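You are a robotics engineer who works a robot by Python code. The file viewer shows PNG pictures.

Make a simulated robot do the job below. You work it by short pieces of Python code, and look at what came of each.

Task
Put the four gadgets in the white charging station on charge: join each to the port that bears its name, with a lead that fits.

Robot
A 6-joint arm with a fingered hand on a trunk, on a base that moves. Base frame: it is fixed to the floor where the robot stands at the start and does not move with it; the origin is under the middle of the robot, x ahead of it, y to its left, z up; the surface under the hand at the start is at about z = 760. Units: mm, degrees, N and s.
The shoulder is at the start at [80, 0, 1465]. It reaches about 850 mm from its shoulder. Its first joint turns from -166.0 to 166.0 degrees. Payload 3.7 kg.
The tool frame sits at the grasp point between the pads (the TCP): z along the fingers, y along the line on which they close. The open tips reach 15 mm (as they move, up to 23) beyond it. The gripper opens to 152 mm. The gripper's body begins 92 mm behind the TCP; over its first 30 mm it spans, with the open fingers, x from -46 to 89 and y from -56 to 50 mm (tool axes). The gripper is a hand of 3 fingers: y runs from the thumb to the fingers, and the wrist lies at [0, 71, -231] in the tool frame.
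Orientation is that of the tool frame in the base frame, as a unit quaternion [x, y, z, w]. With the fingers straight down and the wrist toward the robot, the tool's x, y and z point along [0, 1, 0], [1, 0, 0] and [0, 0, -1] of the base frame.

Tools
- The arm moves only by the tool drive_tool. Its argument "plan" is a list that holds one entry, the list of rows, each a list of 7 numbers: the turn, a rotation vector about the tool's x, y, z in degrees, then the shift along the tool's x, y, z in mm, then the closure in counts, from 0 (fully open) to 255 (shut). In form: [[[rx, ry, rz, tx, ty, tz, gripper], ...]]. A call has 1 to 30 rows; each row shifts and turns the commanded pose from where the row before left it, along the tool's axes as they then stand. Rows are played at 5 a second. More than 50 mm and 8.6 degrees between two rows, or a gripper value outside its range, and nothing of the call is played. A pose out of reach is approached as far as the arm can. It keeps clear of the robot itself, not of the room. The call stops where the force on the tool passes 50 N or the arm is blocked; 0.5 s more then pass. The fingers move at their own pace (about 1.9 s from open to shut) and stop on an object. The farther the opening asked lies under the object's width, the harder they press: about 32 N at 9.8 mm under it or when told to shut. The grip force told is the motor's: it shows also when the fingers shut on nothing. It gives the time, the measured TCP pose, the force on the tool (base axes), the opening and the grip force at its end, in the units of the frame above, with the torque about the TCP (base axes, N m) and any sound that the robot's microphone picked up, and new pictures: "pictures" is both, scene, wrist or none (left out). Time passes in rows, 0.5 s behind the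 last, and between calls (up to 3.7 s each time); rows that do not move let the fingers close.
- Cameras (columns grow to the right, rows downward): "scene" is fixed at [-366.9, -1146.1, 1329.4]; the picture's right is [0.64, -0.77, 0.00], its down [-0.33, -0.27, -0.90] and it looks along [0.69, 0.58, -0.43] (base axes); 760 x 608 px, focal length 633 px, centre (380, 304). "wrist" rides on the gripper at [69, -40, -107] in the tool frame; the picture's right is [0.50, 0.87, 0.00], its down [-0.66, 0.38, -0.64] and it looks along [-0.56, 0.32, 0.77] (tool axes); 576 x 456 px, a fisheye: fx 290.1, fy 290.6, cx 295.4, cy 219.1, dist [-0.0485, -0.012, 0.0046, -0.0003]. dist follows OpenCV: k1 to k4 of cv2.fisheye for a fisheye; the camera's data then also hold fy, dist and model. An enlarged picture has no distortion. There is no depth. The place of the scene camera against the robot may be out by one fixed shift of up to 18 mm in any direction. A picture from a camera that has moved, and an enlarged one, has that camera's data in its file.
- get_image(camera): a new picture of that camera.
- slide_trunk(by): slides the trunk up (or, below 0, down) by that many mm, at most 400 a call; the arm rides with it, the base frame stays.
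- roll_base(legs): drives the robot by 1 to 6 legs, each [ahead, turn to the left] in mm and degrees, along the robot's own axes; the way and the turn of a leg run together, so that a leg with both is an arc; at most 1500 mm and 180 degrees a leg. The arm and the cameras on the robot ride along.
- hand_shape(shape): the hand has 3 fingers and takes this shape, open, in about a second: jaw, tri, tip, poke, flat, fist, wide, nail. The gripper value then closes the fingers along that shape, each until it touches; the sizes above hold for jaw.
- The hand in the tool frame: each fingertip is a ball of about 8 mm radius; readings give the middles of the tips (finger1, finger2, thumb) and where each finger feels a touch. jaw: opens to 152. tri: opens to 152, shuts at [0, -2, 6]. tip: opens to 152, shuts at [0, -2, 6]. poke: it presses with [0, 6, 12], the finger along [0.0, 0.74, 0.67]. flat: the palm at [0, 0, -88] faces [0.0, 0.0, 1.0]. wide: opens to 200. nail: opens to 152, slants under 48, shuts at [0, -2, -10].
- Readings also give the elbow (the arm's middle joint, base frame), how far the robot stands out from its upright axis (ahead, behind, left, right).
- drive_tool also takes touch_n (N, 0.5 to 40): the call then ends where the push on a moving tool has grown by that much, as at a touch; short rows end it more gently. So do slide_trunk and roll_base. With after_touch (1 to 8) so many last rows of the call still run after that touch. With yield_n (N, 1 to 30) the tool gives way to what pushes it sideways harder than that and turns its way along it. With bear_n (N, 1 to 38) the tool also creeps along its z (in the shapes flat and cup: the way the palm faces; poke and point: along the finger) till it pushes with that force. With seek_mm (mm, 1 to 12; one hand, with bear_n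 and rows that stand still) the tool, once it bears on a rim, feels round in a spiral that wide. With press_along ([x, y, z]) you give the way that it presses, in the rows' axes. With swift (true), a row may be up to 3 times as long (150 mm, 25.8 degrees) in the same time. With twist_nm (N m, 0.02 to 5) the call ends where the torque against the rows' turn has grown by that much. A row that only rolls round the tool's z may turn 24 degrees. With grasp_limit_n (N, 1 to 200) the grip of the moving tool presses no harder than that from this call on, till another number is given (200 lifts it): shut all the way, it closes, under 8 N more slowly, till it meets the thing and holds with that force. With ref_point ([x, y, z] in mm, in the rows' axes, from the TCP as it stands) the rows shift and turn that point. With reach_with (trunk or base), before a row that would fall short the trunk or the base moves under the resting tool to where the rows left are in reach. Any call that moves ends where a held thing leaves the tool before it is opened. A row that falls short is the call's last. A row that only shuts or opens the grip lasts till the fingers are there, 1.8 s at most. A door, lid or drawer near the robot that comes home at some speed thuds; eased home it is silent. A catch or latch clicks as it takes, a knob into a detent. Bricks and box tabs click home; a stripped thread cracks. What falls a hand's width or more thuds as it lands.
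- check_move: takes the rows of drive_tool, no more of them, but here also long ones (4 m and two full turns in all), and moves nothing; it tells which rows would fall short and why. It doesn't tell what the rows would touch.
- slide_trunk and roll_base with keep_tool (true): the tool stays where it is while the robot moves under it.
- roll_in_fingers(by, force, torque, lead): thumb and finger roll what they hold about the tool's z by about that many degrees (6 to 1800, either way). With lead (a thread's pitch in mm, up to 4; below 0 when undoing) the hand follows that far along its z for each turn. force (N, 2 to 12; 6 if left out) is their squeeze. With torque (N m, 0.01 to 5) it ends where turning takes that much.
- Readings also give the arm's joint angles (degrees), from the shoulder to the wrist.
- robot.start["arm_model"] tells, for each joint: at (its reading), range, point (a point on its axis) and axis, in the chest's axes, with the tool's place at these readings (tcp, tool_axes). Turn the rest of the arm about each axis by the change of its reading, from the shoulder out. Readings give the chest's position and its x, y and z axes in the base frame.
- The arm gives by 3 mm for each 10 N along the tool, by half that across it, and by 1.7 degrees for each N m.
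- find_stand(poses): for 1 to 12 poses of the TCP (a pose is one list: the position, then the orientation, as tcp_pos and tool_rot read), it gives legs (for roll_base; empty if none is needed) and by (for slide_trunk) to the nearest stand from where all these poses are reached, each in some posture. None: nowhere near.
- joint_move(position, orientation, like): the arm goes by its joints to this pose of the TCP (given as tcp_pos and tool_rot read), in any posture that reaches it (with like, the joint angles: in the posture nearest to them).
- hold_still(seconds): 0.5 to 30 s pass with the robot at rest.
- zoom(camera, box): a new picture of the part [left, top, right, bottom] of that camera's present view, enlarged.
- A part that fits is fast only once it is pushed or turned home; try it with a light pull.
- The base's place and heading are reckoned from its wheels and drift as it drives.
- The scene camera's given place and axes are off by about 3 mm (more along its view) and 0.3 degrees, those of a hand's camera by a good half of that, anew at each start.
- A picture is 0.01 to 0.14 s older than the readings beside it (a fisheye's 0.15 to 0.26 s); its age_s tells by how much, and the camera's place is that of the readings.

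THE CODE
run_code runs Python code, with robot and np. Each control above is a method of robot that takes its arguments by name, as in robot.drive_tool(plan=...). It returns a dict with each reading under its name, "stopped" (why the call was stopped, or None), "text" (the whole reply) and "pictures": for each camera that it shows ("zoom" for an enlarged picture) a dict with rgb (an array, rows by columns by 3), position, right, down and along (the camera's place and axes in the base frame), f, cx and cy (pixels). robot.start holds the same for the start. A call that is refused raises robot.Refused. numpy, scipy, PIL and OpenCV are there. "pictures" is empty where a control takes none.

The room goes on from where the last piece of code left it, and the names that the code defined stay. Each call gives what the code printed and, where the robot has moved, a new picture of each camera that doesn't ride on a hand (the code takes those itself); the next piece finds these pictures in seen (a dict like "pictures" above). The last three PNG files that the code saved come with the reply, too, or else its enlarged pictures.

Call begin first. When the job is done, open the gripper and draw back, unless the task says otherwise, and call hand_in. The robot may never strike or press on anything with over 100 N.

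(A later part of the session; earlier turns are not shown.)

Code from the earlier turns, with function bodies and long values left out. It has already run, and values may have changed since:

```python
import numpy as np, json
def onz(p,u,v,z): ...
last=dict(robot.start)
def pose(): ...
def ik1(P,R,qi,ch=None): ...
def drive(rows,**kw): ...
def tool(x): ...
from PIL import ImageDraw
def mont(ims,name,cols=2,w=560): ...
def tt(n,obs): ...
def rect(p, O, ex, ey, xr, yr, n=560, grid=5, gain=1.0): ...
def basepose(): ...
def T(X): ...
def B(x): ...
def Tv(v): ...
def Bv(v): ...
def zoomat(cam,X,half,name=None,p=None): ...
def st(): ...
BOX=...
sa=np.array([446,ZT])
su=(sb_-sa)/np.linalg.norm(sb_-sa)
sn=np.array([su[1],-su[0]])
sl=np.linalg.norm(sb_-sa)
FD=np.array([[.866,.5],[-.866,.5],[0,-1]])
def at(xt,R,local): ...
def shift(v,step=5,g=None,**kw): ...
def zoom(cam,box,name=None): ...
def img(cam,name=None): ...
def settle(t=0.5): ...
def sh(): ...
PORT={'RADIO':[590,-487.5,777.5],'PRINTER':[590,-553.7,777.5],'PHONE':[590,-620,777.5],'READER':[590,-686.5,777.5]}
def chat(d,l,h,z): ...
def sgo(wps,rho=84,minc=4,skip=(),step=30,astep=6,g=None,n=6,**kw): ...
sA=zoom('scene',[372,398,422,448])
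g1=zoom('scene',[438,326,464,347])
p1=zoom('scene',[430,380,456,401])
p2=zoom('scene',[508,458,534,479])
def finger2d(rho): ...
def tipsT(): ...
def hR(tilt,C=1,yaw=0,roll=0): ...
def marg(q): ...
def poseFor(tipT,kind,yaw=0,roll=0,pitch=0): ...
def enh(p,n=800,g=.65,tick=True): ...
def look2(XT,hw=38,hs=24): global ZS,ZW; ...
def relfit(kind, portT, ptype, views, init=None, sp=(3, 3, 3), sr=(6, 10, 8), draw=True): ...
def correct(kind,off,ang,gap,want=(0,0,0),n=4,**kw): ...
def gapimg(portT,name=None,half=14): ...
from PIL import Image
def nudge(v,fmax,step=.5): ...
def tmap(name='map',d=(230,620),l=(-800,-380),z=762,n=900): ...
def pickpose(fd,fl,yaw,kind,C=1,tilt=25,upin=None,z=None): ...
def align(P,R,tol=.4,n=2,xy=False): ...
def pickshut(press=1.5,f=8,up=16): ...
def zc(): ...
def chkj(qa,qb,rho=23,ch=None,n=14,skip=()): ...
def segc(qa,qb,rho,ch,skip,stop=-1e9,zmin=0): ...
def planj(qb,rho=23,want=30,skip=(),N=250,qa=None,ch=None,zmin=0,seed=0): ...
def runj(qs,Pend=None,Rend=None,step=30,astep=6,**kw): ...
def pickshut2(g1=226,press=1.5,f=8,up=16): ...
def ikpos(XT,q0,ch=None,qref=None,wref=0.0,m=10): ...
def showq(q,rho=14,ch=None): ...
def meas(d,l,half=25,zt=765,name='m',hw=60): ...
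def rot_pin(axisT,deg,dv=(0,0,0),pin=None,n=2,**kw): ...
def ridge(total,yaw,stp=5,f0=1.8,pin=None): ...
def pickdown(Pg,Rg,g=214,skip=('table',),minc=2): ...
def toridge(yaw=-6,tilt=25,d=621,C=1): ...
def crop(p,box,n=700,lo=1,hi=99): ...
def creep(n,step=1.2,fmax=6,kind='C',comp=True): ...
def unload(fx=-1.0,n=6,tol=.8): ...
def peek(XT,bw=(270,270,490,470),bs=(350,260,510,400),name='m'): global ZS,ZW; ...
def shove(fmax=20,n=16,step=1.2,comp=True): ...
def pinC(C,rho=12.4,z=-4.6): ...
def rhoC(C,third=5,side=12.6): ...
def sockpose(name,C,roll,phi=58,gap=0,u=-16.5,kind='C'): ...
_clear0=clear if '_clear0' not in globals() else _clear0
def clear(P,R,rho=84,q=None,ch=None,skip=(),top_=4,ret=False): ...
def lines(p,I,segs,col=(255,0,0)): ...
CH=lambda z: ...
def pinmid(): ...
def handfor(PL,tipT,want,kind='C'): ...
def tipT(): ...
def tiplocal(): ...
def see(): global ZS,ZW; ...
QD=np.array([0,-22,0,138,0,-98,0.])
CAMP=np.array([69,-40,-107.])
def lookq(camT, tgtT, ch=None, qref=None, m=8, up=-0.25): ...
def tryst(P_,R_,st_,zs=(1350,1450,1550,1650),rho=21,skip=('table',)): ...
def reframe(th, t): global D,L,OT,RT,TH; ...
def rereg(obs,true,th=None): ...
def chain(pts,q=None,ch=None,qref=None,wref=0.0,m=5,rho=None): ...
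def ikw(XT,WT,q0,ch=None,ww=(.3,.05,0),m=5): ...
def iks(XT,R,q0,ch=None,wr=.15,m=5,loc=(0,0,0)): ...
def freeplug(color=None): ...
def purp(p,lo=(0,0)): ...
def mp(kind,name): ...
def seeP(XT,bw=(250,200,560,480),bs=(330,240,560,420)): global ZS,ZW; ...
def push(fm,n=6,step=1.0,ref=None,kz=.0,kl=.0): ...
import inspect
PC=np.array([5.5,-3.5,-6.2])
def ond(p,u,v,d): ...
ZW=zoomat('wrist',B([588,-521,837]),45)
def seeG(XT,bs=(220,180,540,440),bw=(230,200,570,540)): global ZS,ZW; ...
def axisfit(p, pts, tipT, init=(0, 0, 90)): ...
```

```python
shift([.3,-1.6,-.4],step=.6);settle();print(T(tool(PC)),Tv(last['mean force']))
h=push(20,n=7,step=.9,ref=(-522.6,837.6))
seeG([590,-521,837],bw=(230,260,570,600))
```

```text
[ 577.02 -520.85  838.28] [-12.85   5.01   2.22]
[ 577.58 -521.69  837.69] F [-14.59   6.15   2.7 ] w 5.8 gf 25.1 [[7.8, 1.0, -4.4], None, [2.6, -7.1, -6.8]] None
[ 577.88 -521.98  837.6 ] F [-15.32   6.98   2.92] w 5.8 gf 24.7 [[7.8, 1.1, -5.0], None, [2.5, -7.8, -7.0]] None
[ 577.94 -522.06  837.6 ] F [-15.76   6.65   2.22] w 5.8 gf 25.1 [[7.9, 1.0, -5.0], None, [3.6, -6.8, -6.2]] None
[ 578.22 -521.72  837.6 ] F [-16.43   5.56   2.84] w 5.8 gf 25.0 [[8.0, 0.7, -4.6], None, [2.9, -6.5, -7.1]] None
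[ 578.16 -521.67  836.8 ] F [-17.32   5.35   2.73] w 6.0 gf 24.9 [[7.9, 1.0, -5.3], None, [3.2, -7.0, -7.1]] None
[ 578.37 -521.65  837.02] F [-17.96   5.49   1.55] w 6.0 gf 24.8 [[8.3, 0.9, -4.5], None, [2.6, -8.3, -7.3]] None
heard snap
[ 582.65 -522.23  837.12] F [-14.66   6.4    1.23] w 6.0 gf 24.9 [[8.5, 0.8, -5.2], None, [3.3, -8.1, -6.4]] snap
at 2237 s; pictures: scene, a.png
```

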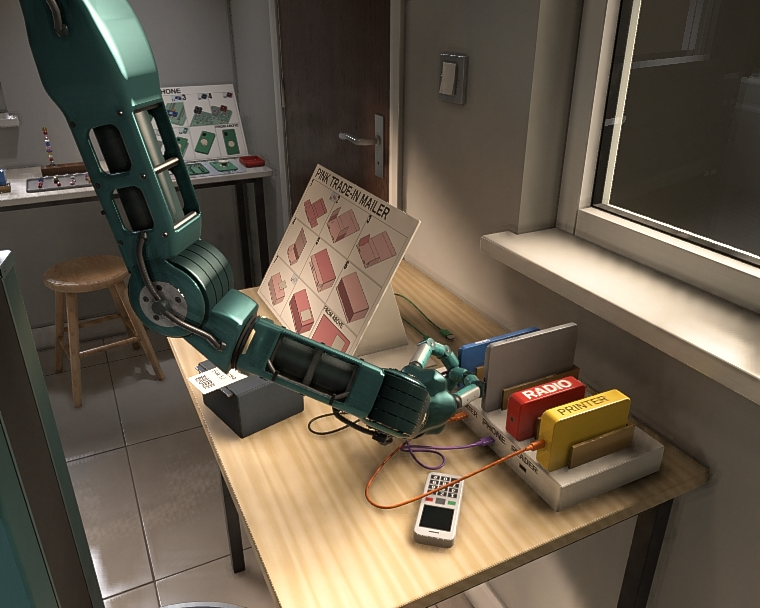

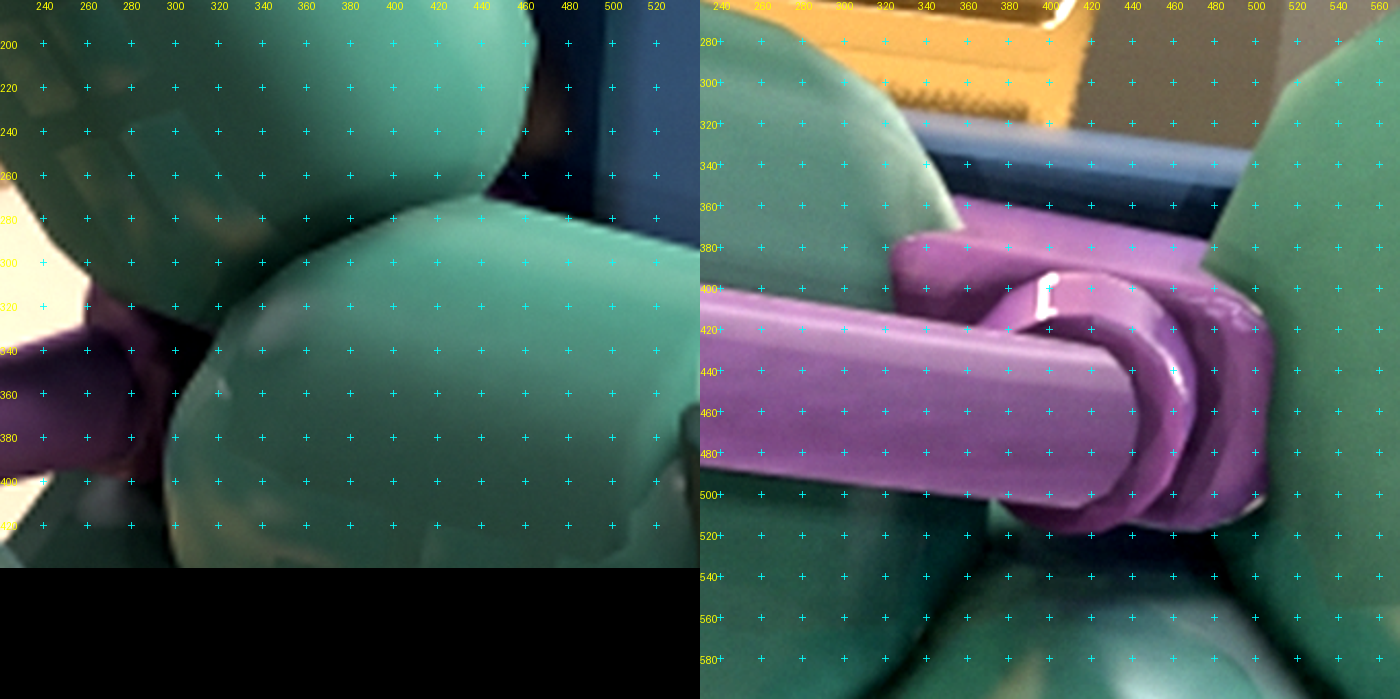

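```python
shift([-3.5,1.2,0],step=1);settle();sh()
unload(-1.5,n=4);print(clear(*pose(),rhoC(2,6,12)))
shift([0,0,0],g=238);settle();sh()
shift([-3,0,0],step=1.5,g=232);settle();sh()
```

```text
T [ 591.03 -524.93  837.7 ] F [-8.82  6.13 -0.44] w 5.6 gf 24.8 tips [[10.7, 6.3, -10.3], [-2.6, 1.4, -15.9], [0.5, -12.1, -10.0]] touch [[8.1, 1.2, -5.2], None, [3.5, -8.7, -7.1]]
[ 589.06 -525.07  837.7 ] F [-6.64  3.2  -1.37] w 5.5 gf 24.7 [array([ 581.47, -521.81,  842.32]), None, array([ 579.31, -524.06,  832.53])] None [] []
[ 589.01 -524.99  837.4 ] F [-4.15  2.27  0.16] w 5.1 gf 25.2 [array([ 581.23, -522.42,  842.01]), None, array([ 579.56, -522.15,  831.35])] None [] []
[ 588.95 -524.9   837.5 ] F [-3.01  0.96 -0.31] w 5.0 gf 24.7 [array([ 579.32, -522.35,  841.54]), None, array([ 579.12, -523.38,  832.96])] None [] []
[ 588.59 -524.91  837.6 ] F [-1.2   0.37 -0.03] w 5.0 gf 11.2 [array([ 580.02, -522.08,  842.41]), None, array([ 578.22, -523.35,  832.22])] None [] []
[(5.0, 'gREADER', 'f2.1.0.7'), (5.1, 'gPHONE', 'f2.0.0.0'), (15.2, 'station', 'f3.0.0.7'), (18.3, 'table', 'f3.1.1.0')]
T [ 591.33 -524.84  839.  ] F [-0.65 -0.19 -0.08] w 9.6 gf 0.1 tips [[13.0, 6.2, -8.8], [-4.8, 3.4, -14.0], [-0.4, -14.0, -9.5]] touch None
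T [ 587.31 -524.46  836.9 ] F [-1.36  1.26 -0.18] w 13.1 gf 0.1 tips [[13.0, 7.6, -10.3], [-12.0, 7.4, -10.9], [0.0, -15.1, -10.3]] touch [None, [-48.1, 26.9, -25.1], None]
at 2247 s; pictures: scene
```

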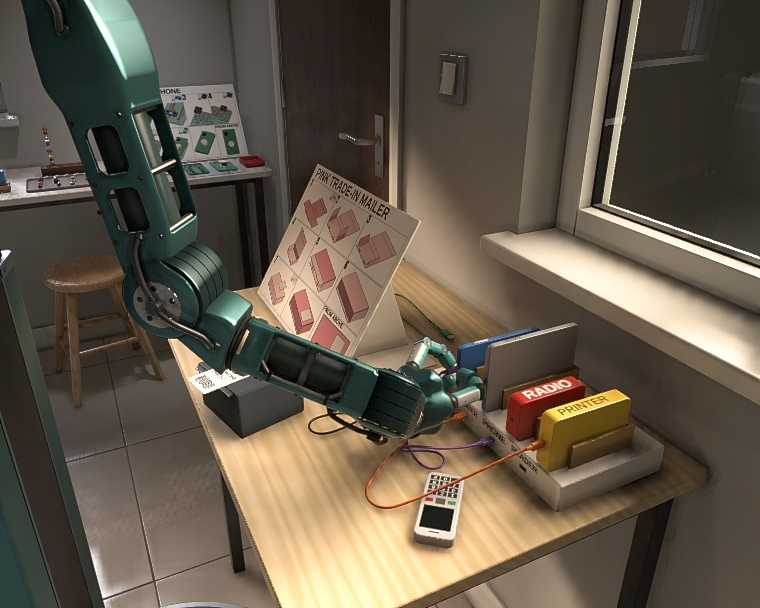

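```python
shift([-10,0,0],step=2,g=228,touch_n=4);shift([-4,-2,0],step=2,g=216,touch_n=4);settle();sh();print(tipsT())
mont([img('wrist'),zoomat('scene',B([540,-540,820]),70)],'a',w=700)
```

```text
T [ 574.33 -526.58  837.4 ] F [ 0.16  0.22 -0.02] w 21.3 gf 0.1 tips [[17.1, 9.6, -8.5], [-17.2, 9.3, -9.5], [0.2, -19.7, -10.0]] touch None
[[ 562.43 -519.93  853.86]
 [ 575.49 -548.19  839.44]
 [ 560.33 -524.69  820.41]]
at 2250 s; pictures: scene, a.png
```

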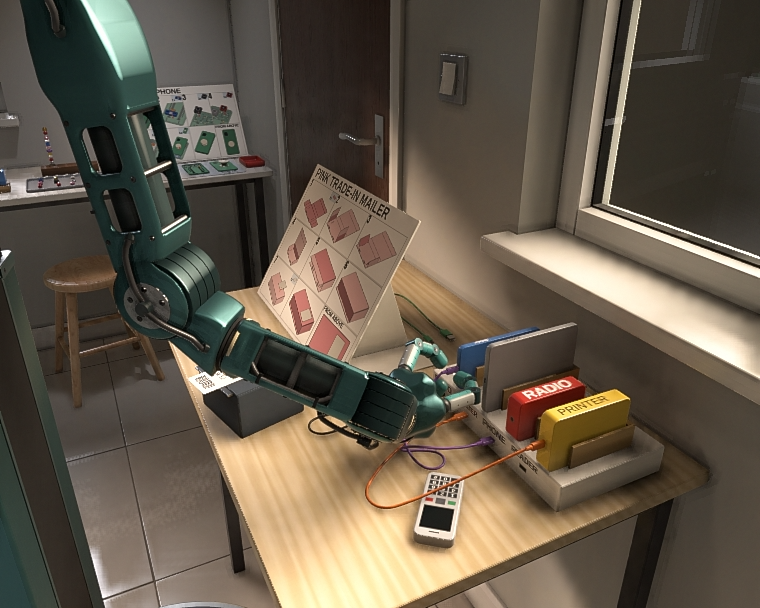

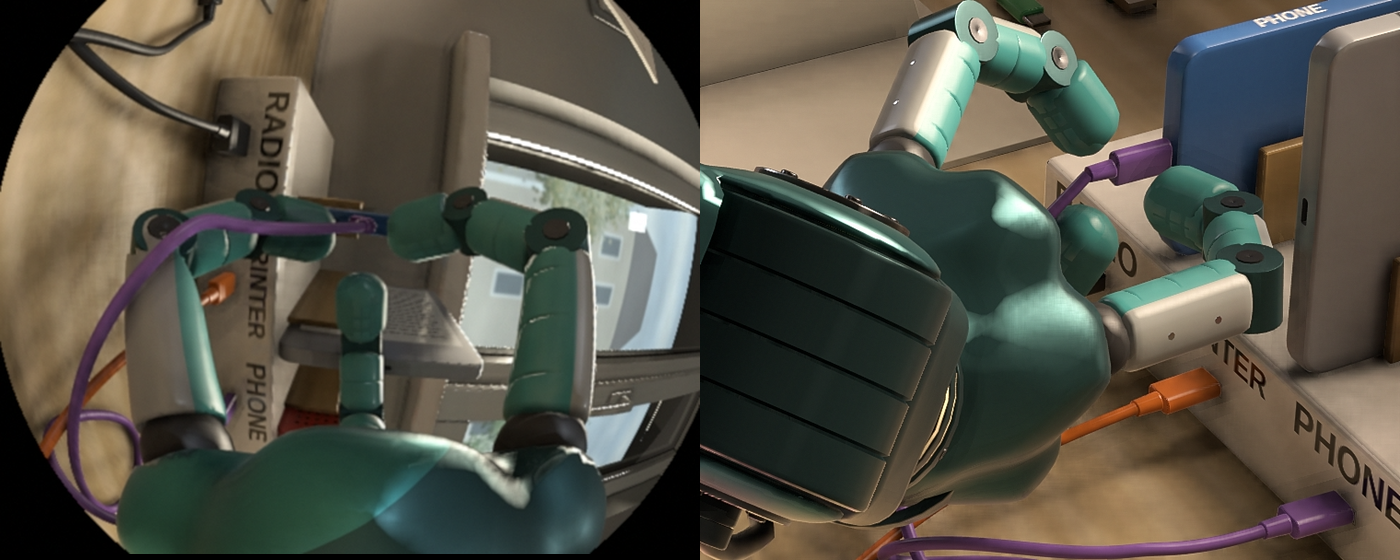

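```python
P,R=pose();sgo([(P+Bv([-6,-30,6]),R)],rho=21,step=4,touch_n=4);settle();a=img('wrist');sh()
P,R=pose();sgo([(P+Bv([-12,-8,70]),R)],rho=21,step=6,touch_n=4);settle();b=img('wrist');sh()
BOX['pP2']=([566,-524,831],[593,-517,843])
mont([a,b],'a',w=700)
```

```text
worst ((5.5, 'gREADER', 'f2.0.1.0'), array([ 573.33, -531.58,  838.4 ])) ikerr 0.0 q [ 32.36   3.6    0.    67.71  50.83 -80.64 -73.8 ]
T [ 568.17 -555.93  844.9 ] F [ 0.09 -0.03  0.18] w 21.2 gf 0.1 tips [[17.1, 9.6, -8.5], [-17.2, 9.3, -9.5], [0.2, -19.7, -10.0]] touch None
worst ((13.2, 'gREADER', 'f2.0.0.7'), array([ 566.17, -557.27,  856.57])) ikerr 0.0 q [ 35.08  -0.98   0.    89.43  49.77 -93.7  -62.35]
T [ 555.21 -565.33  914.6 ] F [-0.4   0.45  0.25] w 21.2 gf 0.0 tips [[17.1, 9.6, -8.5], [-17.2, 9.3, -9.5], [0.2, -19.7, -10.0]] touch None
at 2257 s; pictures: scene, a.png
```

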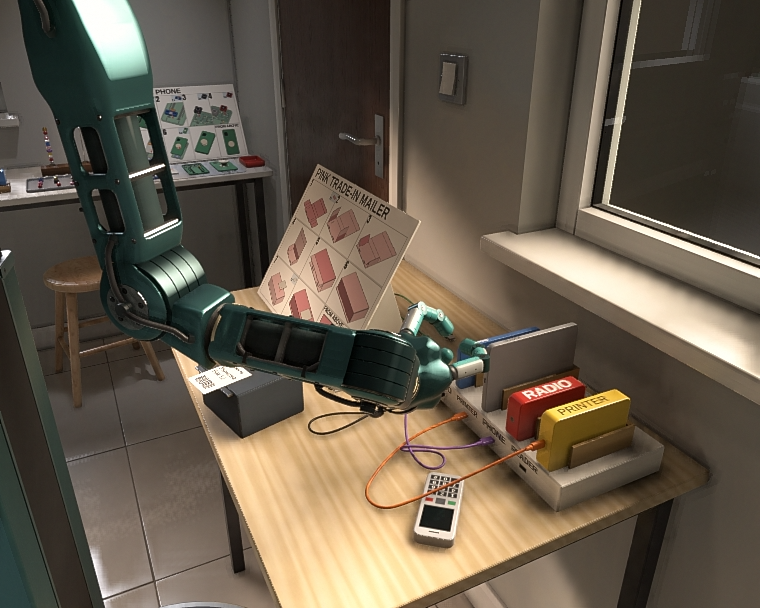

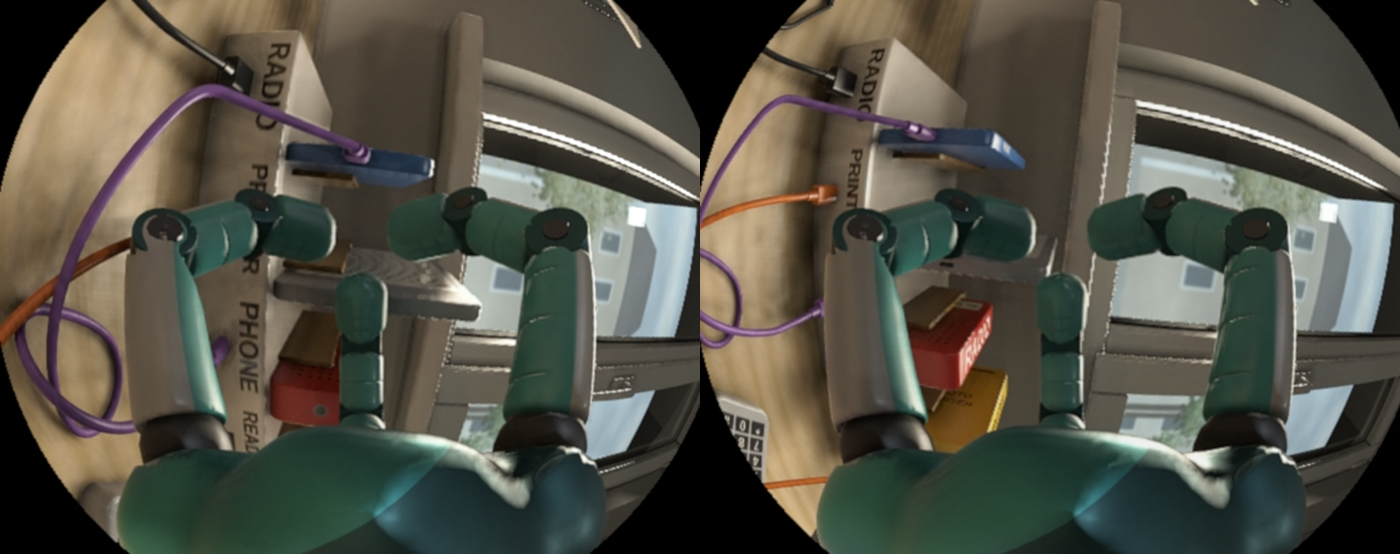

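```python
zg=zoom('scene',[385,280,475,352]);enh(zg).save('a.png')
print(sa,su,sn,sl,last.keys());print(last.get('robot stands out'),[ (k,last[k]) for k in last if 'stand' in k or 'out' in k])
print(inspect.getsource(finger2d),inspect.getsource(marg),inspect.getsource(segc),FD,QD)
```

```text
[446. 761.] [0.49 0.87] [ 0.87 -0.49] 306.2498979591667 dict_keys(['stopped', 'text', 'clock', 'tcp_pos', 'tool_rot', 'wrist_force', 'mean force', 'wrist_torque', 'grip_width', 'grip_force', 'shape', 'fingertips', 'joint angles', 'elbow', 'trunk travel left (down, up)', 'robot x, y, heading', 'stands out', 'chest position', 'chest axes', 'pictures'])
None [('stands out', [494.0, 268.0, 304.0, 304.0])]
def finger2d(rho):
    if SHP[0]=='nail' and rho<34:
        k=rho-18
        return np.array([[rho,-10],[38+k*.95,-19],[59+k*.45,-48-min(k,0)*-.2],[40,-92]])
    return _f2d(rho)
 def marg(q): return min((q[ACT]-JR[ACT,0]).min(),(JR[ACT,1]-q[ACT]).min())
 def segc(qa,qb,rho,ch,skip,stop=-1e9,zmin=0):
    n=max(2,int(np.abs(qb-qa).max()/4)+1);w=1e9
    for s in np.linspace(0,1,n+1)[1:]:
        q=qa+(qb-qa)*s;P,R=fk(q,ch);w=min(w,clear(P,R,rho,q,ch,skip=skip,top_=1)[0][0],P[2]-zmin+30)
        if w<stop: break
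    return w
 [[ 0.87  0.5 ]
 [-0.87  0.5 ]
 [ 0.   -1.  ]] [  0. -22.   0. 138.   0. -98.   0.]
at 2257 s; pictures: a.png
```

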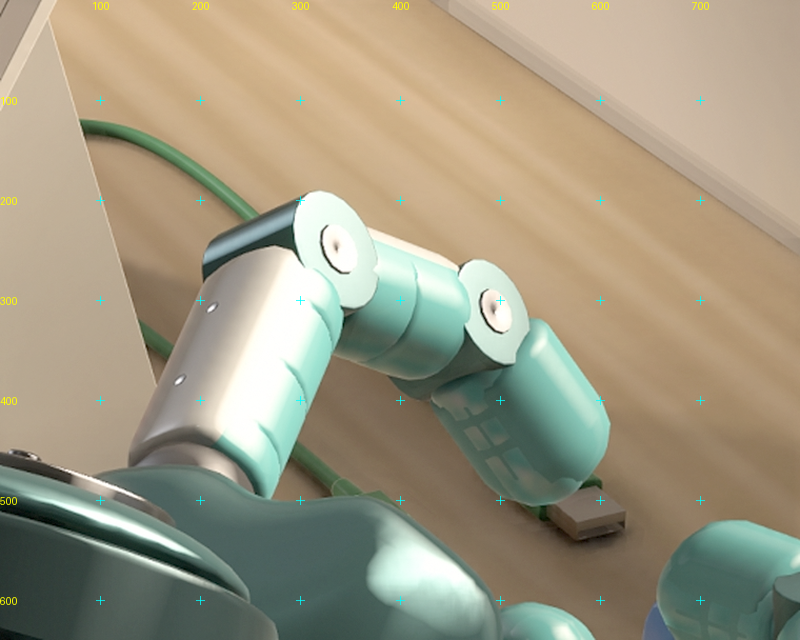

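```python
import time
from scipy.optimize import minimize
def bestreach(XT,yaws,tilts,Cs=(1,2,3),stands=((97,-469,-12),(120,-469,-5),(120,-400,-5),(120,-520,-5),(60,-469,-12)),zs=(1250,1320,1400,1470),rho=19,skip=('table',),ntop=5):
    out=[];seeds=[np.array(x,float) for x in ([-6,30,0,50,60,-38,125],[0,30,0,50,0,-90,0],[0,30,0,50,40,-80,-100],[0,30,0,50,40,-80,100])]
    for C_ in Cs:
      for yw in yaws:
        for tl in tilts:
            Rr=hR(tl,C_,yaw=yw);Pp=at(XT,Rr,pinC(C_,16));hc=clear(Pp,Rr,rho,skip=skip)[0]
            if hc[0]<0: continue
            for s_ in stands:
              for z_ in zs:
                ch=chat(*s_,z_)
                for sd in seeds[:3]:
                    q,e=ik1(Pp,Rr,sd,ch)
                    if e<1:
                        c=clear(Pp,Rr,rho,q,ch,skip=skip)[0];out.append((c,C_,yw,tl,s_,z_,q.round(),hc));break
    out.sort(key=lambda r:-r[0][0]);return out[:ntop]
t0=time.time()
for yw in (90,-90,0,45,135):
  for tl in (12,25):
    for C_ in (1,2,3):
        Rr=hR(tl,C_,yaw=yw);print(yw,tl,C_,clear(at([710,-308,762],Rr,pinC(C_,16)),Rr,19,skip=('table',))[:2])
print(time.time()-t0)
```

```text
90 12 1 [(-21.3, 'sill', 'neck'), (5.6, 'gusset2', 'cam')]
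90 12 2 [(5.8, 'sill', 'palm'), (23.3, 'foot', 'f1.1.0.3')]
90 12 3 [(5.0, 'sill', 'neck'), (16.0, 'wall', 'cam')]
90 25 1 [(-22.8, 'sill', 'neck'), (8.0, 'gusset2', 'cam')]
90 25 2 [(8.5, 'sill', 'palm'), (19.7, 'foot', 'f1.1.0.7')]
90 25 3 [(5.3, 'sill', 'neck'), (16.0, 'wall', 'cam')]
-90 12 1 [(5.8, 'sill', 'palm'), (15.8, 'wall', 'cam')]
-90 12 2 [(-20.6, 'sill', 'neck'), (18.5, 'gusset', 'f3.1.1.0')]
-90 12 3 [(5.8, 'sill', 'palm'), (10.5, 'gusset2', 'cam')]
-90 25 1 [(6.3, 'sill', 'cam'), (15.8, 'wall', 'cam')]
-90 25 2 [(11.0, 'sill', 'neck'), (18.5, 'gusset', 'f3.1.1.0')]
-90 25 3 [(8.3, 'gusset2', 'cam'), (13.0, 'gusset3', 'cam')]
0 12 1 [(15.5, 'sill', 'palm'), (23.5, 'gusset2', 'palm')]
0 12 2 [(-26.2, 'gusset2', 'cam'), (-6.7, 'gusset3', 'cam')]
0 12 3 [(-9.7, 'gusset3', 'neck'), (14.4, 'sill', 'cam')]
0 25 1 [(-2.5, 'gusset2', 'palm'), (12.2, 'gusset3', 'palm')]
0 25 2 [(-29.8, 'gusset2', 'cam'), (8.5, 'gusset', 'cam')]
0 25 3 [(-39.7, 'gusset3', 'neck'), (-8.6, 'sign', 'neck')]
45 12 1 [(-10.0, 'sill', 'neck'), (12.2, 'gusset', 'f3.1.1.0')]
45 12 2 [(12.0, 'sill', 'palm'), (12.2, 'gusset', 'f1.1.1.0')]
45 12 3 [(9.3, 'sill', 'cam'), (12.2, 'gusset', 'f2.1.1.0')]
45 25 1 [(6.7, 'gusset', 'f3.1.1.0'), (13.0, 'gusset2', 'palm')]
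45 25 2 [(6.7, 'gusset', 'f1.1.1.0'), (8.6, 'gusset3', 'neck')]
45 25 3 [(6.1, 'sill', 'cam'), (6.7, 'gusset', 'f2.1.1.0')]
135 12 1 [(-20.6, 'sill', 'neck'), (15.1, 'gusset2', 'cam')]
135 12 2 [(2.1, 'sill', 'neck'), (20.4, 'wall', 'cam')]
135 12 3 [(-36.2, 'sill', 'neck'), (7.3, 'wall', 'neck')]
135 25 1 [(-47.7, 'sill', 'neck'), (-2.3, 'wall', 'neck')]
135 25 2 [(-22.3, 'sill', 'neck'), (8.0, 'wall', 'cam')]
135 25 3 [(-57.7, 'sill', 'neck'), (-21.5, 'wall', 'neck')]
0.0810689926147461
at 2257 s; pictures: none, as the robot has not moved
```

```python
t0=time.time()
res=bestreach([710,-308,762],(90,70,45,20,0),(10,18,25),stands=((97,-469,-12),(120,-469,-5),(120,-400,-5),(120,-520,-5)),zs=(1250,1320,1400,1470),ntop=14)
for r_ in res: print(r_)
print(time.time()-t0)
```

```text
((7.1, 'sill', 'cam'), 3, 70, 18, (97, -469, -12), 1250, array([-18.,  37.,   0.,  52.,  55., -67., 104.]), (7.1, 'sill', 'cam'))
((7.1, 'sill', 'cam'), 3, 70, 18, (120, -469, -5), 1250, array([-11.,  31.,   0.,  63.,  54., -71., 108.]), (7.1, 'sill', 'cam'))
((7.1, 'sill', 'cam'), 3, 70, 18, (120, -469, -5), 1320, array([-11.,  35.,   0.,  39.,  62., -60.,  90.]), (7.1, 'sill', 'cam'))
((7.1, 'sill', 'cam'), 3, 70, 18, (120, -520, -5), 1250, array([-17.,  33.,   0.,  60.,  53., -65., 110.]), (7.1, 'sill', 'cam'))
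((7.1, 'sill', 'cam'), 3, 70, 18, (120, -520, -5), 1320, array([-17.,  38.,   0.,  33.,  63., -54.,  90.]), (7.1, 'sill', 'cam'))
((6.1, 'sill', 'cam'), 3, 70, 25, (97, -469, -12), 1250, array([-16.,  35.,   0.,  52.,  64., -67.,  97.]), (6.1, 'sill', 'cam'))
((6.1, 'sill', 'cam'), 3, 70, 25, (120, -469, -5), 1250, array([ -8.,  29.,   0.,  62.,  63., -70., 102.]), (6.1, 'sill', 'cam'))
((6.1, 'sill', 'cam'), 3, 70, 25, (120, -469, -5), 1320, array([ -8.,  35.,   0.,  36.,  71., -62.,  81.]), (6.1, 'sill', 'cam'))
((6.1, 'sill', 'cam'), 3, 70, 25, (120, -400, -5), 1250, array([  1.,  29.,   0.,  62.,  64., -77.,  97.]), (6.1, 'sill', 'cam'))
((6.1, 'sill', 'cam'), 3, 70, 25, (120, -400, -5), 1320, array([  1.,  35.,   0.,  35.,  70., -69.,  77.]), (6.1, 'sill', 'cam'))
((6.1, 'sill', 'cam'), 3, 70, 25, (120, -520, -5), 1250, array([-14.,  30.,   0.,  60.,  62., -64., 104.]), (6.1, 'sill', 'cam'))
((6.1, 'sill', 'cam'), 3, 70, 25, (120, -520, -5), 1320, array([-14.,  37.,   0.,  31.,  74., -55.,  80.]), (6.1, 'sill', 'cam'))
((3.8, 'sill', 'fore'), 3, 90, 10, (120, -520, -5), 1250, array([-18.,  45.,   0.,  39.,  50., -76.,  94.]), (5.0, 'sill', 'neck'))
((-2.0, 'sill', 'fore'), 3, 90, 18, (120, -469, -5), 1250, array([ -9.,  42.,   0.,  42.,  58., -83.,  87.]), (5.0, 'sill', 'neck'))
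58.47664260864258
at 2257 s; pictures: none, as the robot has not moved
```

```python
RG=hR(18,3,yaw=70);ch=chat(*basepose(),1260)
qi=np.array([-18,37,0,52,55,-67,104.])
for x in ([660,-440,900],[670,-420,860],[680,-400,830],[690,-380,800],[700,-350,780],[708,-320,775],[710,-308,762]):
    P_=at(x,RG,pinC(3,16));q,e=ik1(P_,RG,qi,ch);print(x,q.round(),round(e,1),clear(P_,RG,19,q,ch,skip=('table',))[:3],'cam',T(P_+RG@CAMP).round())
```

```text
[660, -440, 900] [ -2.  31.   0.  91.  58. -99. 122.] 0.0 [(46.3, 'sill', 'f1.1.1.0'), (47.0, 'sign', 'palm'), (50.1, 'gPHONE', 'f1.1.0.3')] cam [ 730. -450. 1012.]
[670, -420, 860] [ -5.  30.   0.  84.  56. -92. 117.] 0.0 [(13.6, 'sill', 'cam'), (39.2, 'gPHONE', 'f1.1.1.0'), (50.1, 'sign', 'palm')] cam [ 740. -430.  972.]
[680, -400, 830] [ -8.  30.   0.  77.  55. -86. 113.] 0.0 [(-17.8, 'sill', 'cam'), (36.1, 'station', 'f1.0.1.0'), (45.2, 'wall', 'cam')] cam [ 750. -410.  942.]
[690, -380, 800] [-10.  31.   0.  68.  55. -80. 108.] 0.0 [(-27.8, 'sill', 'cam'), (28.5, 'station', 'f1.1.1.0'), (35.2, 'wall', 'cam')] cam [ 760. -390.  912.]
[700, -350, 780] [-14.  34.   0.  60.  55. -74. 105.] 0.0 [(-10.9, 'sill', 'cam'), (23.2, 'foot', 'f2.0.1.0'), (25.2, 'wall', 'cam')] cam [ 770. -360.  892.]
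[708, -320, 775] [-17.  36.   0.  54.  55. -69. 104.] 0.0 [(-5.9, 'sill', 'cam'), (14.4, 'gusset', 'f2.1.1.0'), (17.2, 'wall', 'cam')] cam [ 778. -330.  887.]
[710, -308, 762] [-19.  37.   0.  49.  56. -66. 101.] 0.0 [(7.1, 'sill', 'cam'), (10.1, 'gusset', 'f2.1.1.0'), (10.7, 'sign', 'fore')] cam [ 780. -318.  874.]
at 2257 s; pictures: none, as the robot has not moved
```

```python
P_=at([650,-450,915],RG,pinC(3,16))
for z_ in (1380,1320,1260):
    ch=chat(*basepose(),z_);q,e=ik1(P_,RG,np.array([-2,31,0,91,58,-99,122.]),ch);print(z_,q.round(),round(e,1),clear(P_,RG,19,q,ch)[:2])
qg,e=ik1(P_,RG,np.array([-2,31,0,70,58,-90,110.]))
qs,c=planj(qg,rho=21,want=30)
qa=np.array(last['joint angles'])
for qb in qs:
    for s_ in np.linspace(0,1,5)[1:]: showq(qa+(qb-qa)*s_,21)
    qa=qb
```

```text
1380 [ -1.  25.   0.  78.  57. -90. 106.] 0.0 [(49.4, 'sign', 'palm'), (54.3, 'gPHONE', 'f1.0.1.0')]
1320 [ -1.  27.   0.  88.  57. -96. 116.] 0.0 [(49.4, 'sign', 'palm'), (54.3, 'gPHONE', 'f1.0.1.0')]
1260 [  -1.   31.    0.   95.   59. -102.  125.] 0.0 [(49.4, 'sign', 'palm'), (54.3, 'gPHONE', 'f1.0.1.0')]
plan clear 23.1 [array([ 26.,   6.,   0., 101.,  81., -96.,   2.]), array([ -1.,  25.,   0.,  78.,  57., -90., 106.])] [array([ 637.9 , -560.68, 1071.86]), array([ 653.09, -441.51,  913.1 ])]
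[ 33.   1.   0.  92.  57. -95. -47.] T [ 586. -575.  958.] z [ 0.92  0.38 -0.02] c1 [-0.15  0.4   0.9 ] [(27.5, 'gREADER', 'f3.0.0.3')]
[ 31.   3.   0.  95.  65. -95. -30.] T [ 610. -579.  999.] z [0.95 0.31 0.02] c1 [-0.09  0.22  0.97] [(51.1, 'gREADER', 'f3.1.0.3')]
[ 29.   4.   0.  98.  73. -96. -14.] T [ 627. -574. 1037.] z [0.96 0.28 0.03] c1 [-0.03  0.01  1.  ] [(89.8, 'gREADER', 'palm')]
[ 26.   6.   0. 101.  81. -96.   2.] T [ 638. -561. 1072.] z [0.96 0.29 0.01] c1 [ 0.04 -0.2   0.98] [(108.5, 'gREADER', 'f2.1.1.0')]
[ 20.  11.   0.  95.  75. -95.  28.] T [ 669. -544. 1012.] z [ 0.9   0.27 -0.34] c1 [ 0.43 -0.37  0.82] [(54.8, 'gREADER', 'f2.1.1.0')]
[ 13.  16.   0.  90.  69. -93.  54.] T [ 678. -517.  961.] z [ 0.71  0.27 -0.65] c1 [ 0.68 -0.51  0.52] [(30.6, 'gREADER', 'f2.1.1.0')]
[  6.  20.   0.  84.  63. -91.  80.] T [ 670. -483.  927.] z [ 0.42  0.28 -0.86] c1 [ 0.76 -0.63  0.17] [(40.4, 'gPHONE', 'f2.0.1.0')]
[ -1.  25.   0.  78.  57. -90. 106.] T [ 653. -442.  913.] z [ 0.11  0.29 -0.95] c1 [ 0.65 -0.74 -0.15] [(49.4, 'sign', 'palm')]
at 2257 s; pictures: none, as the robot has not moved
```

```python
shift([-10,0,40],step=10)
qs,c=planj(qg,rho=21,want=30);runj(qs,P_,RG,step=25,astep=5);settle();st()
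W=img('wrist');zw=zoomat('wrist',B([690,-310,762]),90,None,W)
I=rect(zw,B([0,0,764]),-L,D,(240,400),(620,760),n=800,grid=10,gain=1.5);I.save('a.png');Image.fromarray(W['rgb']).resize((1152,912),Image.LANCZOS).save('b.png')
```

```text
plan clear 30.6 [array([ 13.,  13.,   0.,  89.,  65., -93.,   2.]), array([ -1.,  25.,   0.,  78.,  57., -90., 106.])] [array([ 691.7 , -496.96,  998.29]), array([ 652.98, -441.46,  913.15])]
T [ 654.28 -441.29  913.6 ] zdir [ 0.1   0.29 -0.95] ydir [-0.32 -0.89 -0.31] F [ 0.52  0.48 -0.5 ] w 21.2 gf 0.0 q [-0.5, 25.1, 0.0, 77.7, 57.1, -89.7, 105.3]
at 2267 s; pictures: scene, a.png, b.png
```

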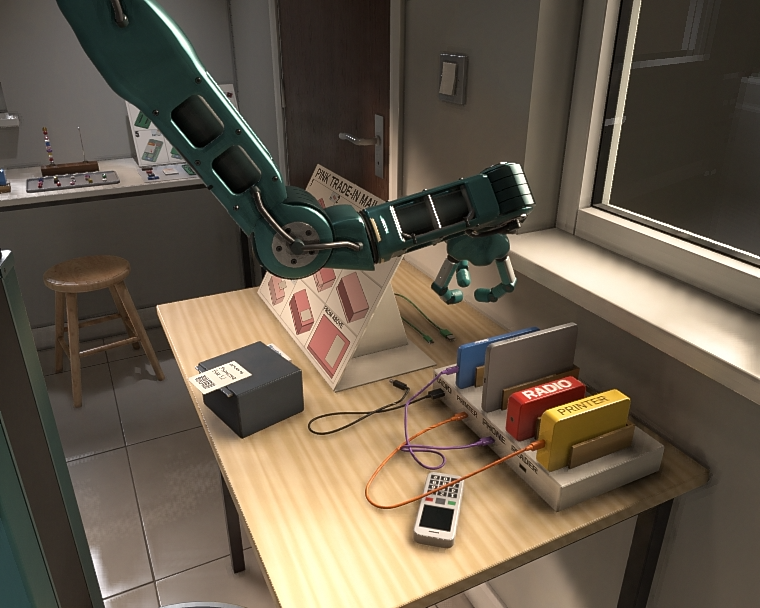

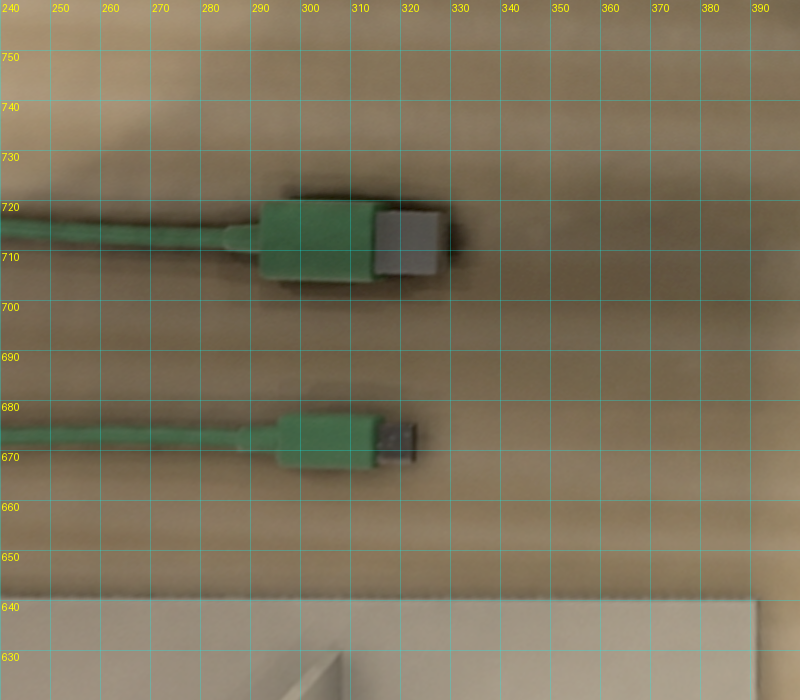

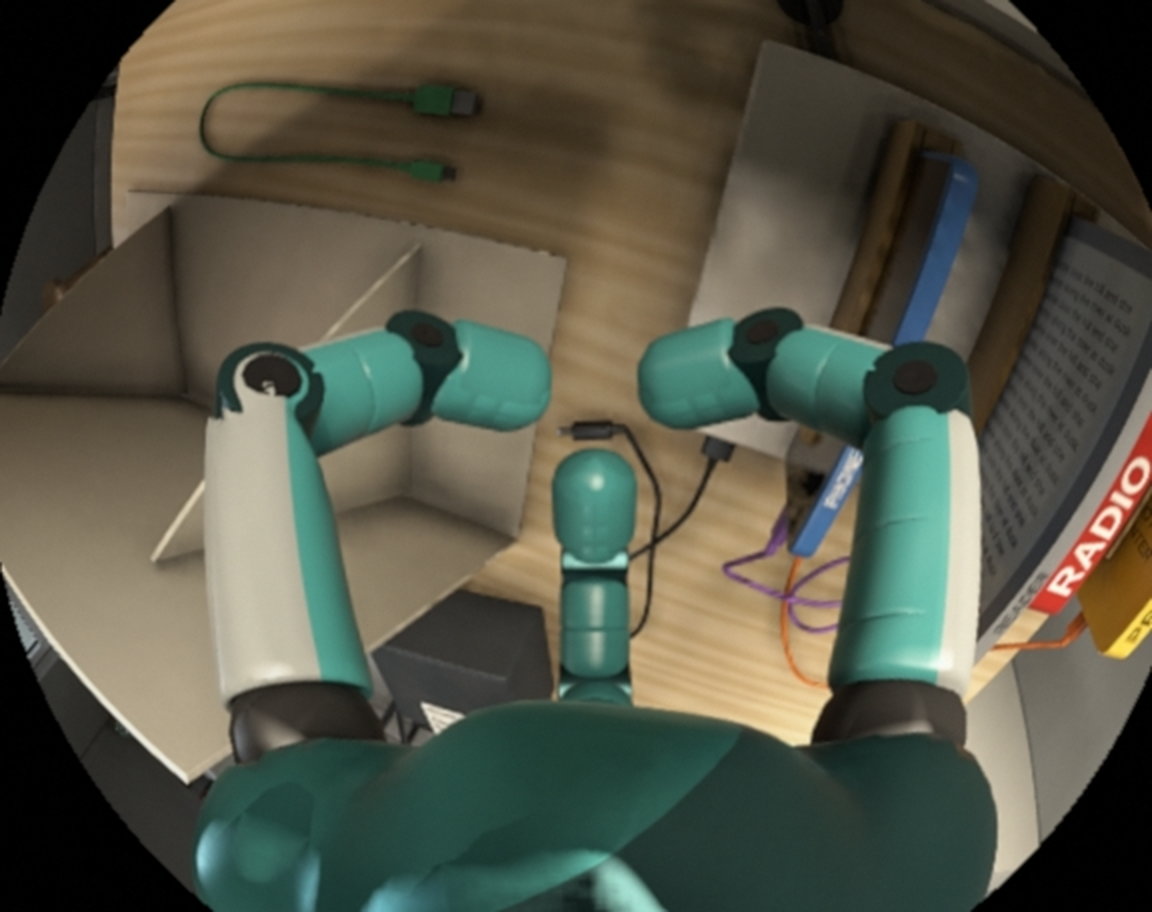

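```python
Sc=img('scene');W0=W
z1=zoom('scene',[330,190,530,350]);enh(z1).save('a.png')
# sign corners: wrist (half-size pixel) against scene
print('top right of sign');tt('signTR',[(W0,189/2,781/2),(Sc,419.5,221)])
tt('signBR',[(W0,519/2,540/2),(Sc,335,391)])
print([T(onz(W0,u/2,v/2,764)) for u,v in((566,258),(519,540),(420,243),(410,497))])
zs_=zoomat('scene',B([712,-330,764]),16);crop(zs_,(250,200,550,440)).save('b.png')
```

```text
top right of sign
signTR [ 597.95 -390.72 1027.59] [1.02, 1.02]
signBR [ 448.89 -391.09  765.91] [0.7, 0.7]
[array([ 640.42, -390.15,  764.  ]), array([ 447.7 , -391.14,  764.  ]), array([ 630.52, -306.5 ,  764.  ]), array([ 449.29, -307.12,  764.  ])]
at 2267 s; pictures: a.png, b.png
```

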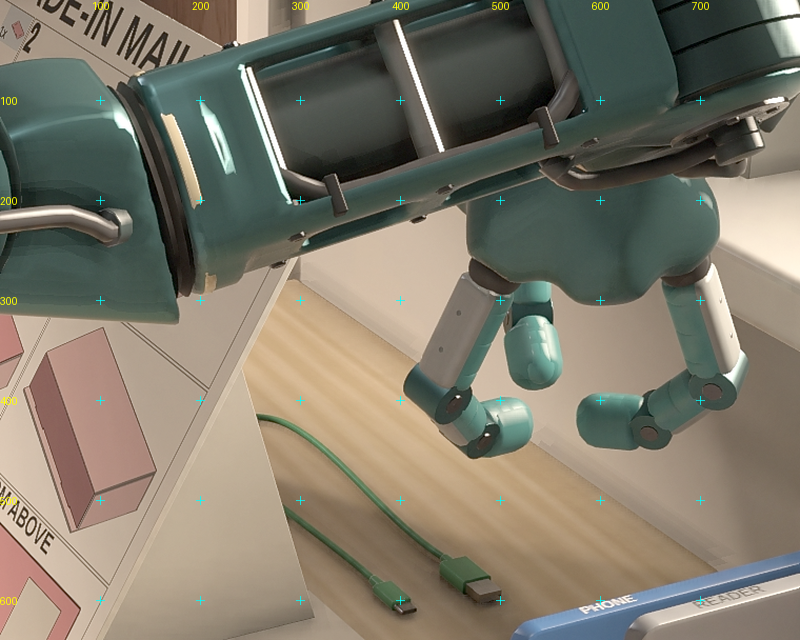

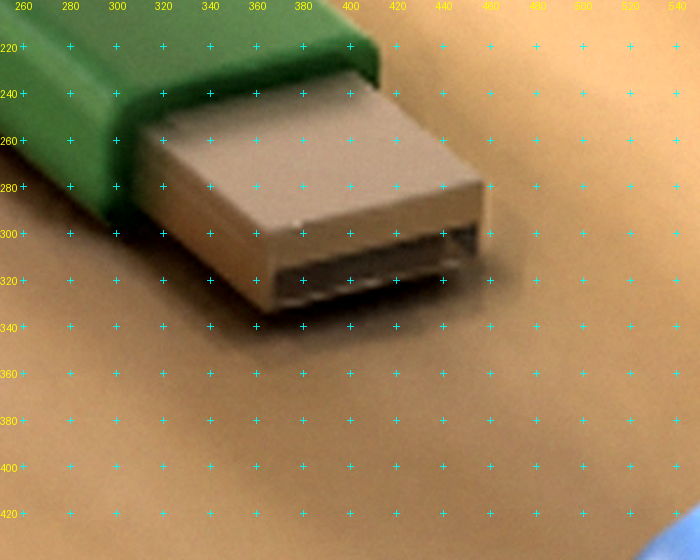

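```python
src=inspect.getsource(_clear0).replace('def clear(','def _clear0(').replace('[0,-380,0]','[0,-392,0]');exec(src)
BOX['foot']=([446,-391,761.],[641,46,764.]);
for k_ in ('gusset','gusset2','gusset3'): BOX[k_][0][1]=-311
zs_=zoomat('scene',B(PORT['READER']),16);crop(zs_,(300,240,500,400)).save('a.png')
import glob,os;print(len(glob.glob('*.png')))
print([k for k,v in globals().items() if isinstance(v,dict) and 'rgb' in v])
```

```text
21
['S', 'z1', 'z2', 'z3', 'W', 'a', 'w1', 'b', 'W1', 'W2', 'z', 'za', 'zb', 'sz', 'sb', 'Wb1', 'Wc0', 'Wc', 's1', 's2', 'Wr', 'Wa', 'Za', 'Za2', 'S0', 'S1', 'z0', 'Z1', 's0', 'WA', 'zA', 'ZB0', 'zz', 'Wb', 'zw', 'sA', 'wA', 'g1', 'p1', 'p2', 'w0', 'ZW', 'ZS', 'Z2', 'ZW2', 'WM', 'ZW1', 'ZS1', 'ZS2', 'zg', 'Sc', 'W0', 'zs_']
at 2267 s; pictures: a.png
```

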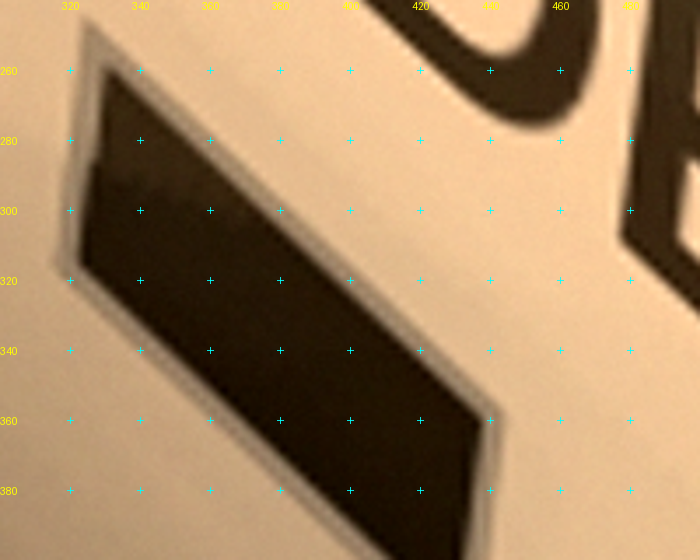

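```python
crop(zs_,(300,230,470,430),500,0,22).save('a.png')
names=['z1','z2','z3','w1','W1','W2','za','zb','sz','sb','Wb1','Wc0','Wc','s1','s2','Wr','Wa','Za','Za2','S1','z0','Z1','s0','WA','zA','ZB0','Wb','sA','wA','g1','p1','p2','w0','Z2','WM','z']
ims=[]
for n in names:
    I=Image.fromarray(globals()[n]['rgb']).resize((256,230));ImageDraw.Draw(I).text((3,3),n,fill=(255,255,0));ims.append(I)
mont(ims,'b',cols=6,w=256)
```

```text
at 2267 s; pictures: a.png, b.png
```

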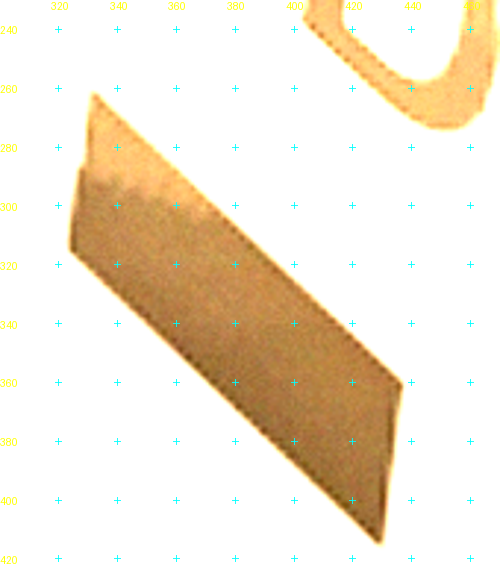

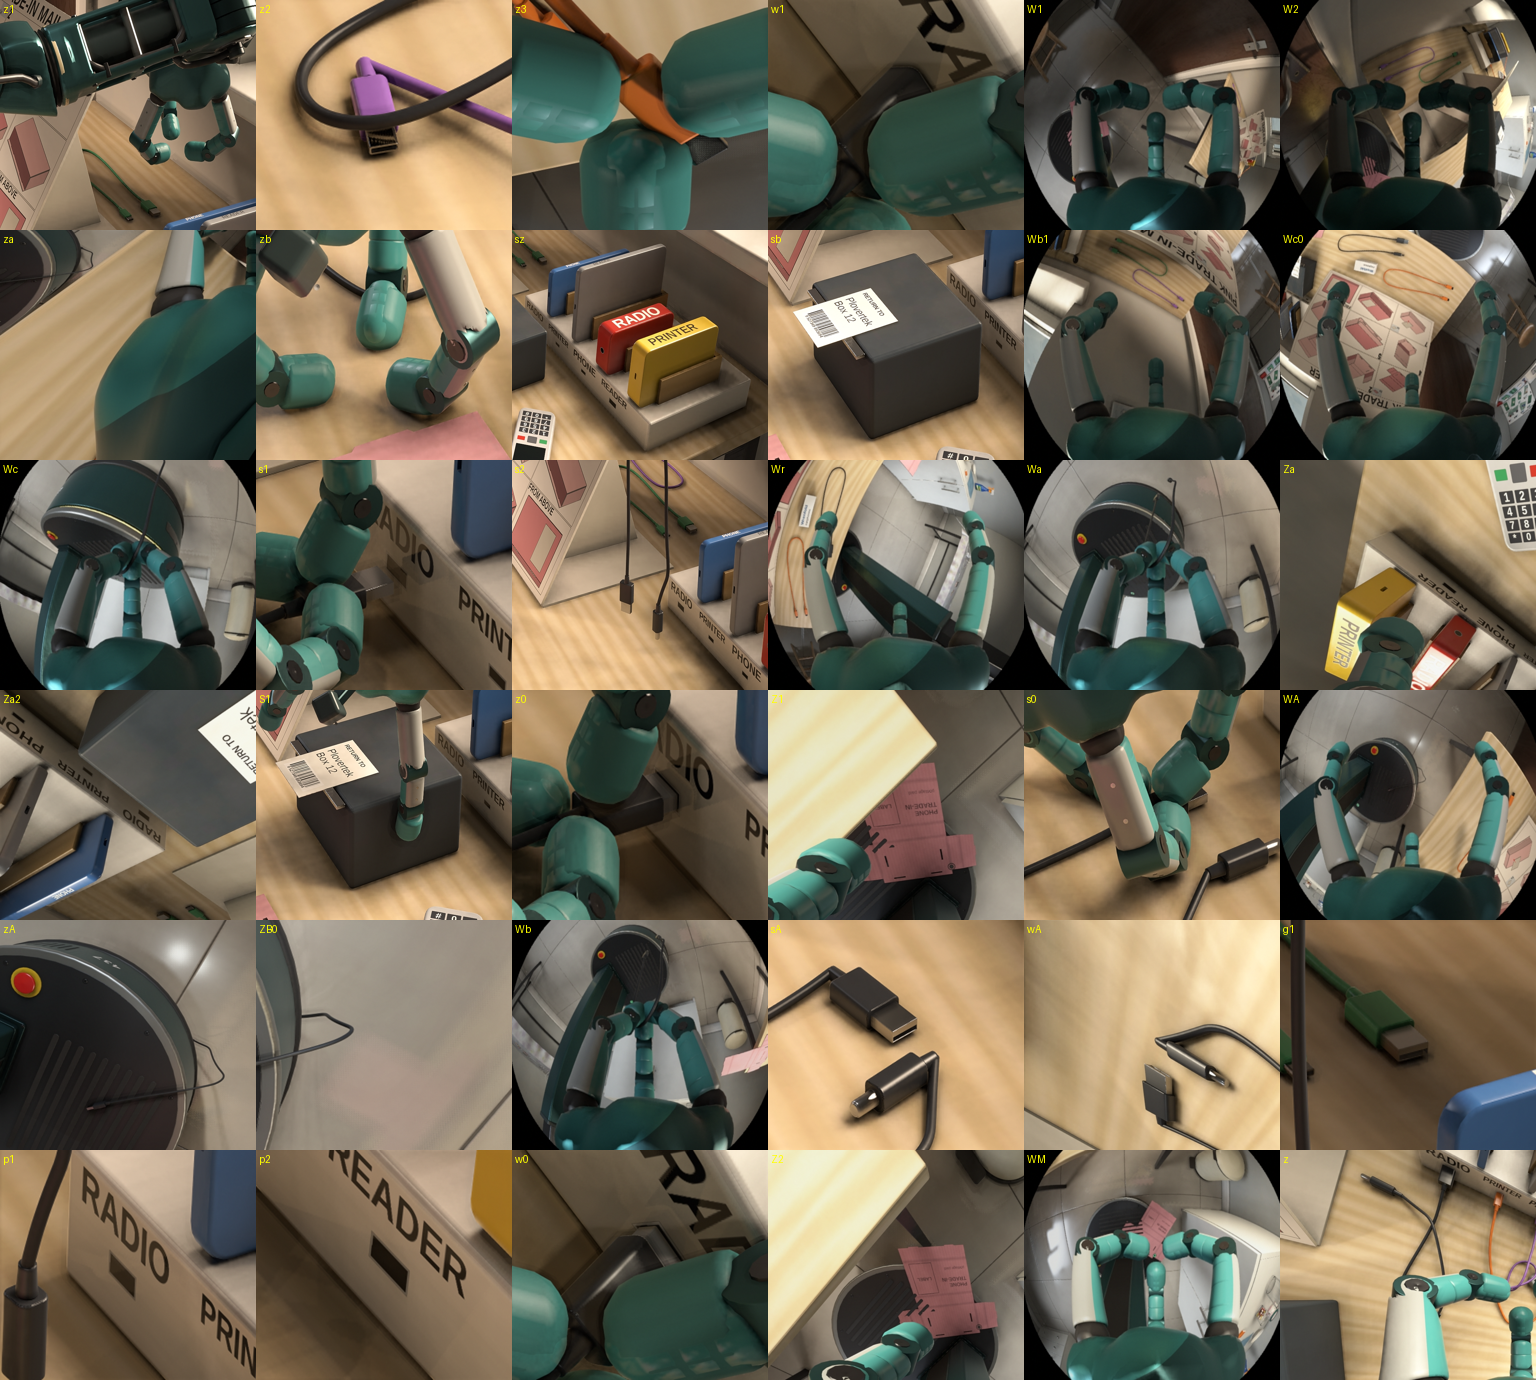

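```python
mont([crop(sA,(300,240,500,420),500),crop(g1,(360,320,560,500),500),crop(p1,(300,260,470,460),500,0,12),crop(p2,(300,230,470,430),500,0,22)],'a',w=500)
```

```text
at 2267 s; pictures: a.png
```

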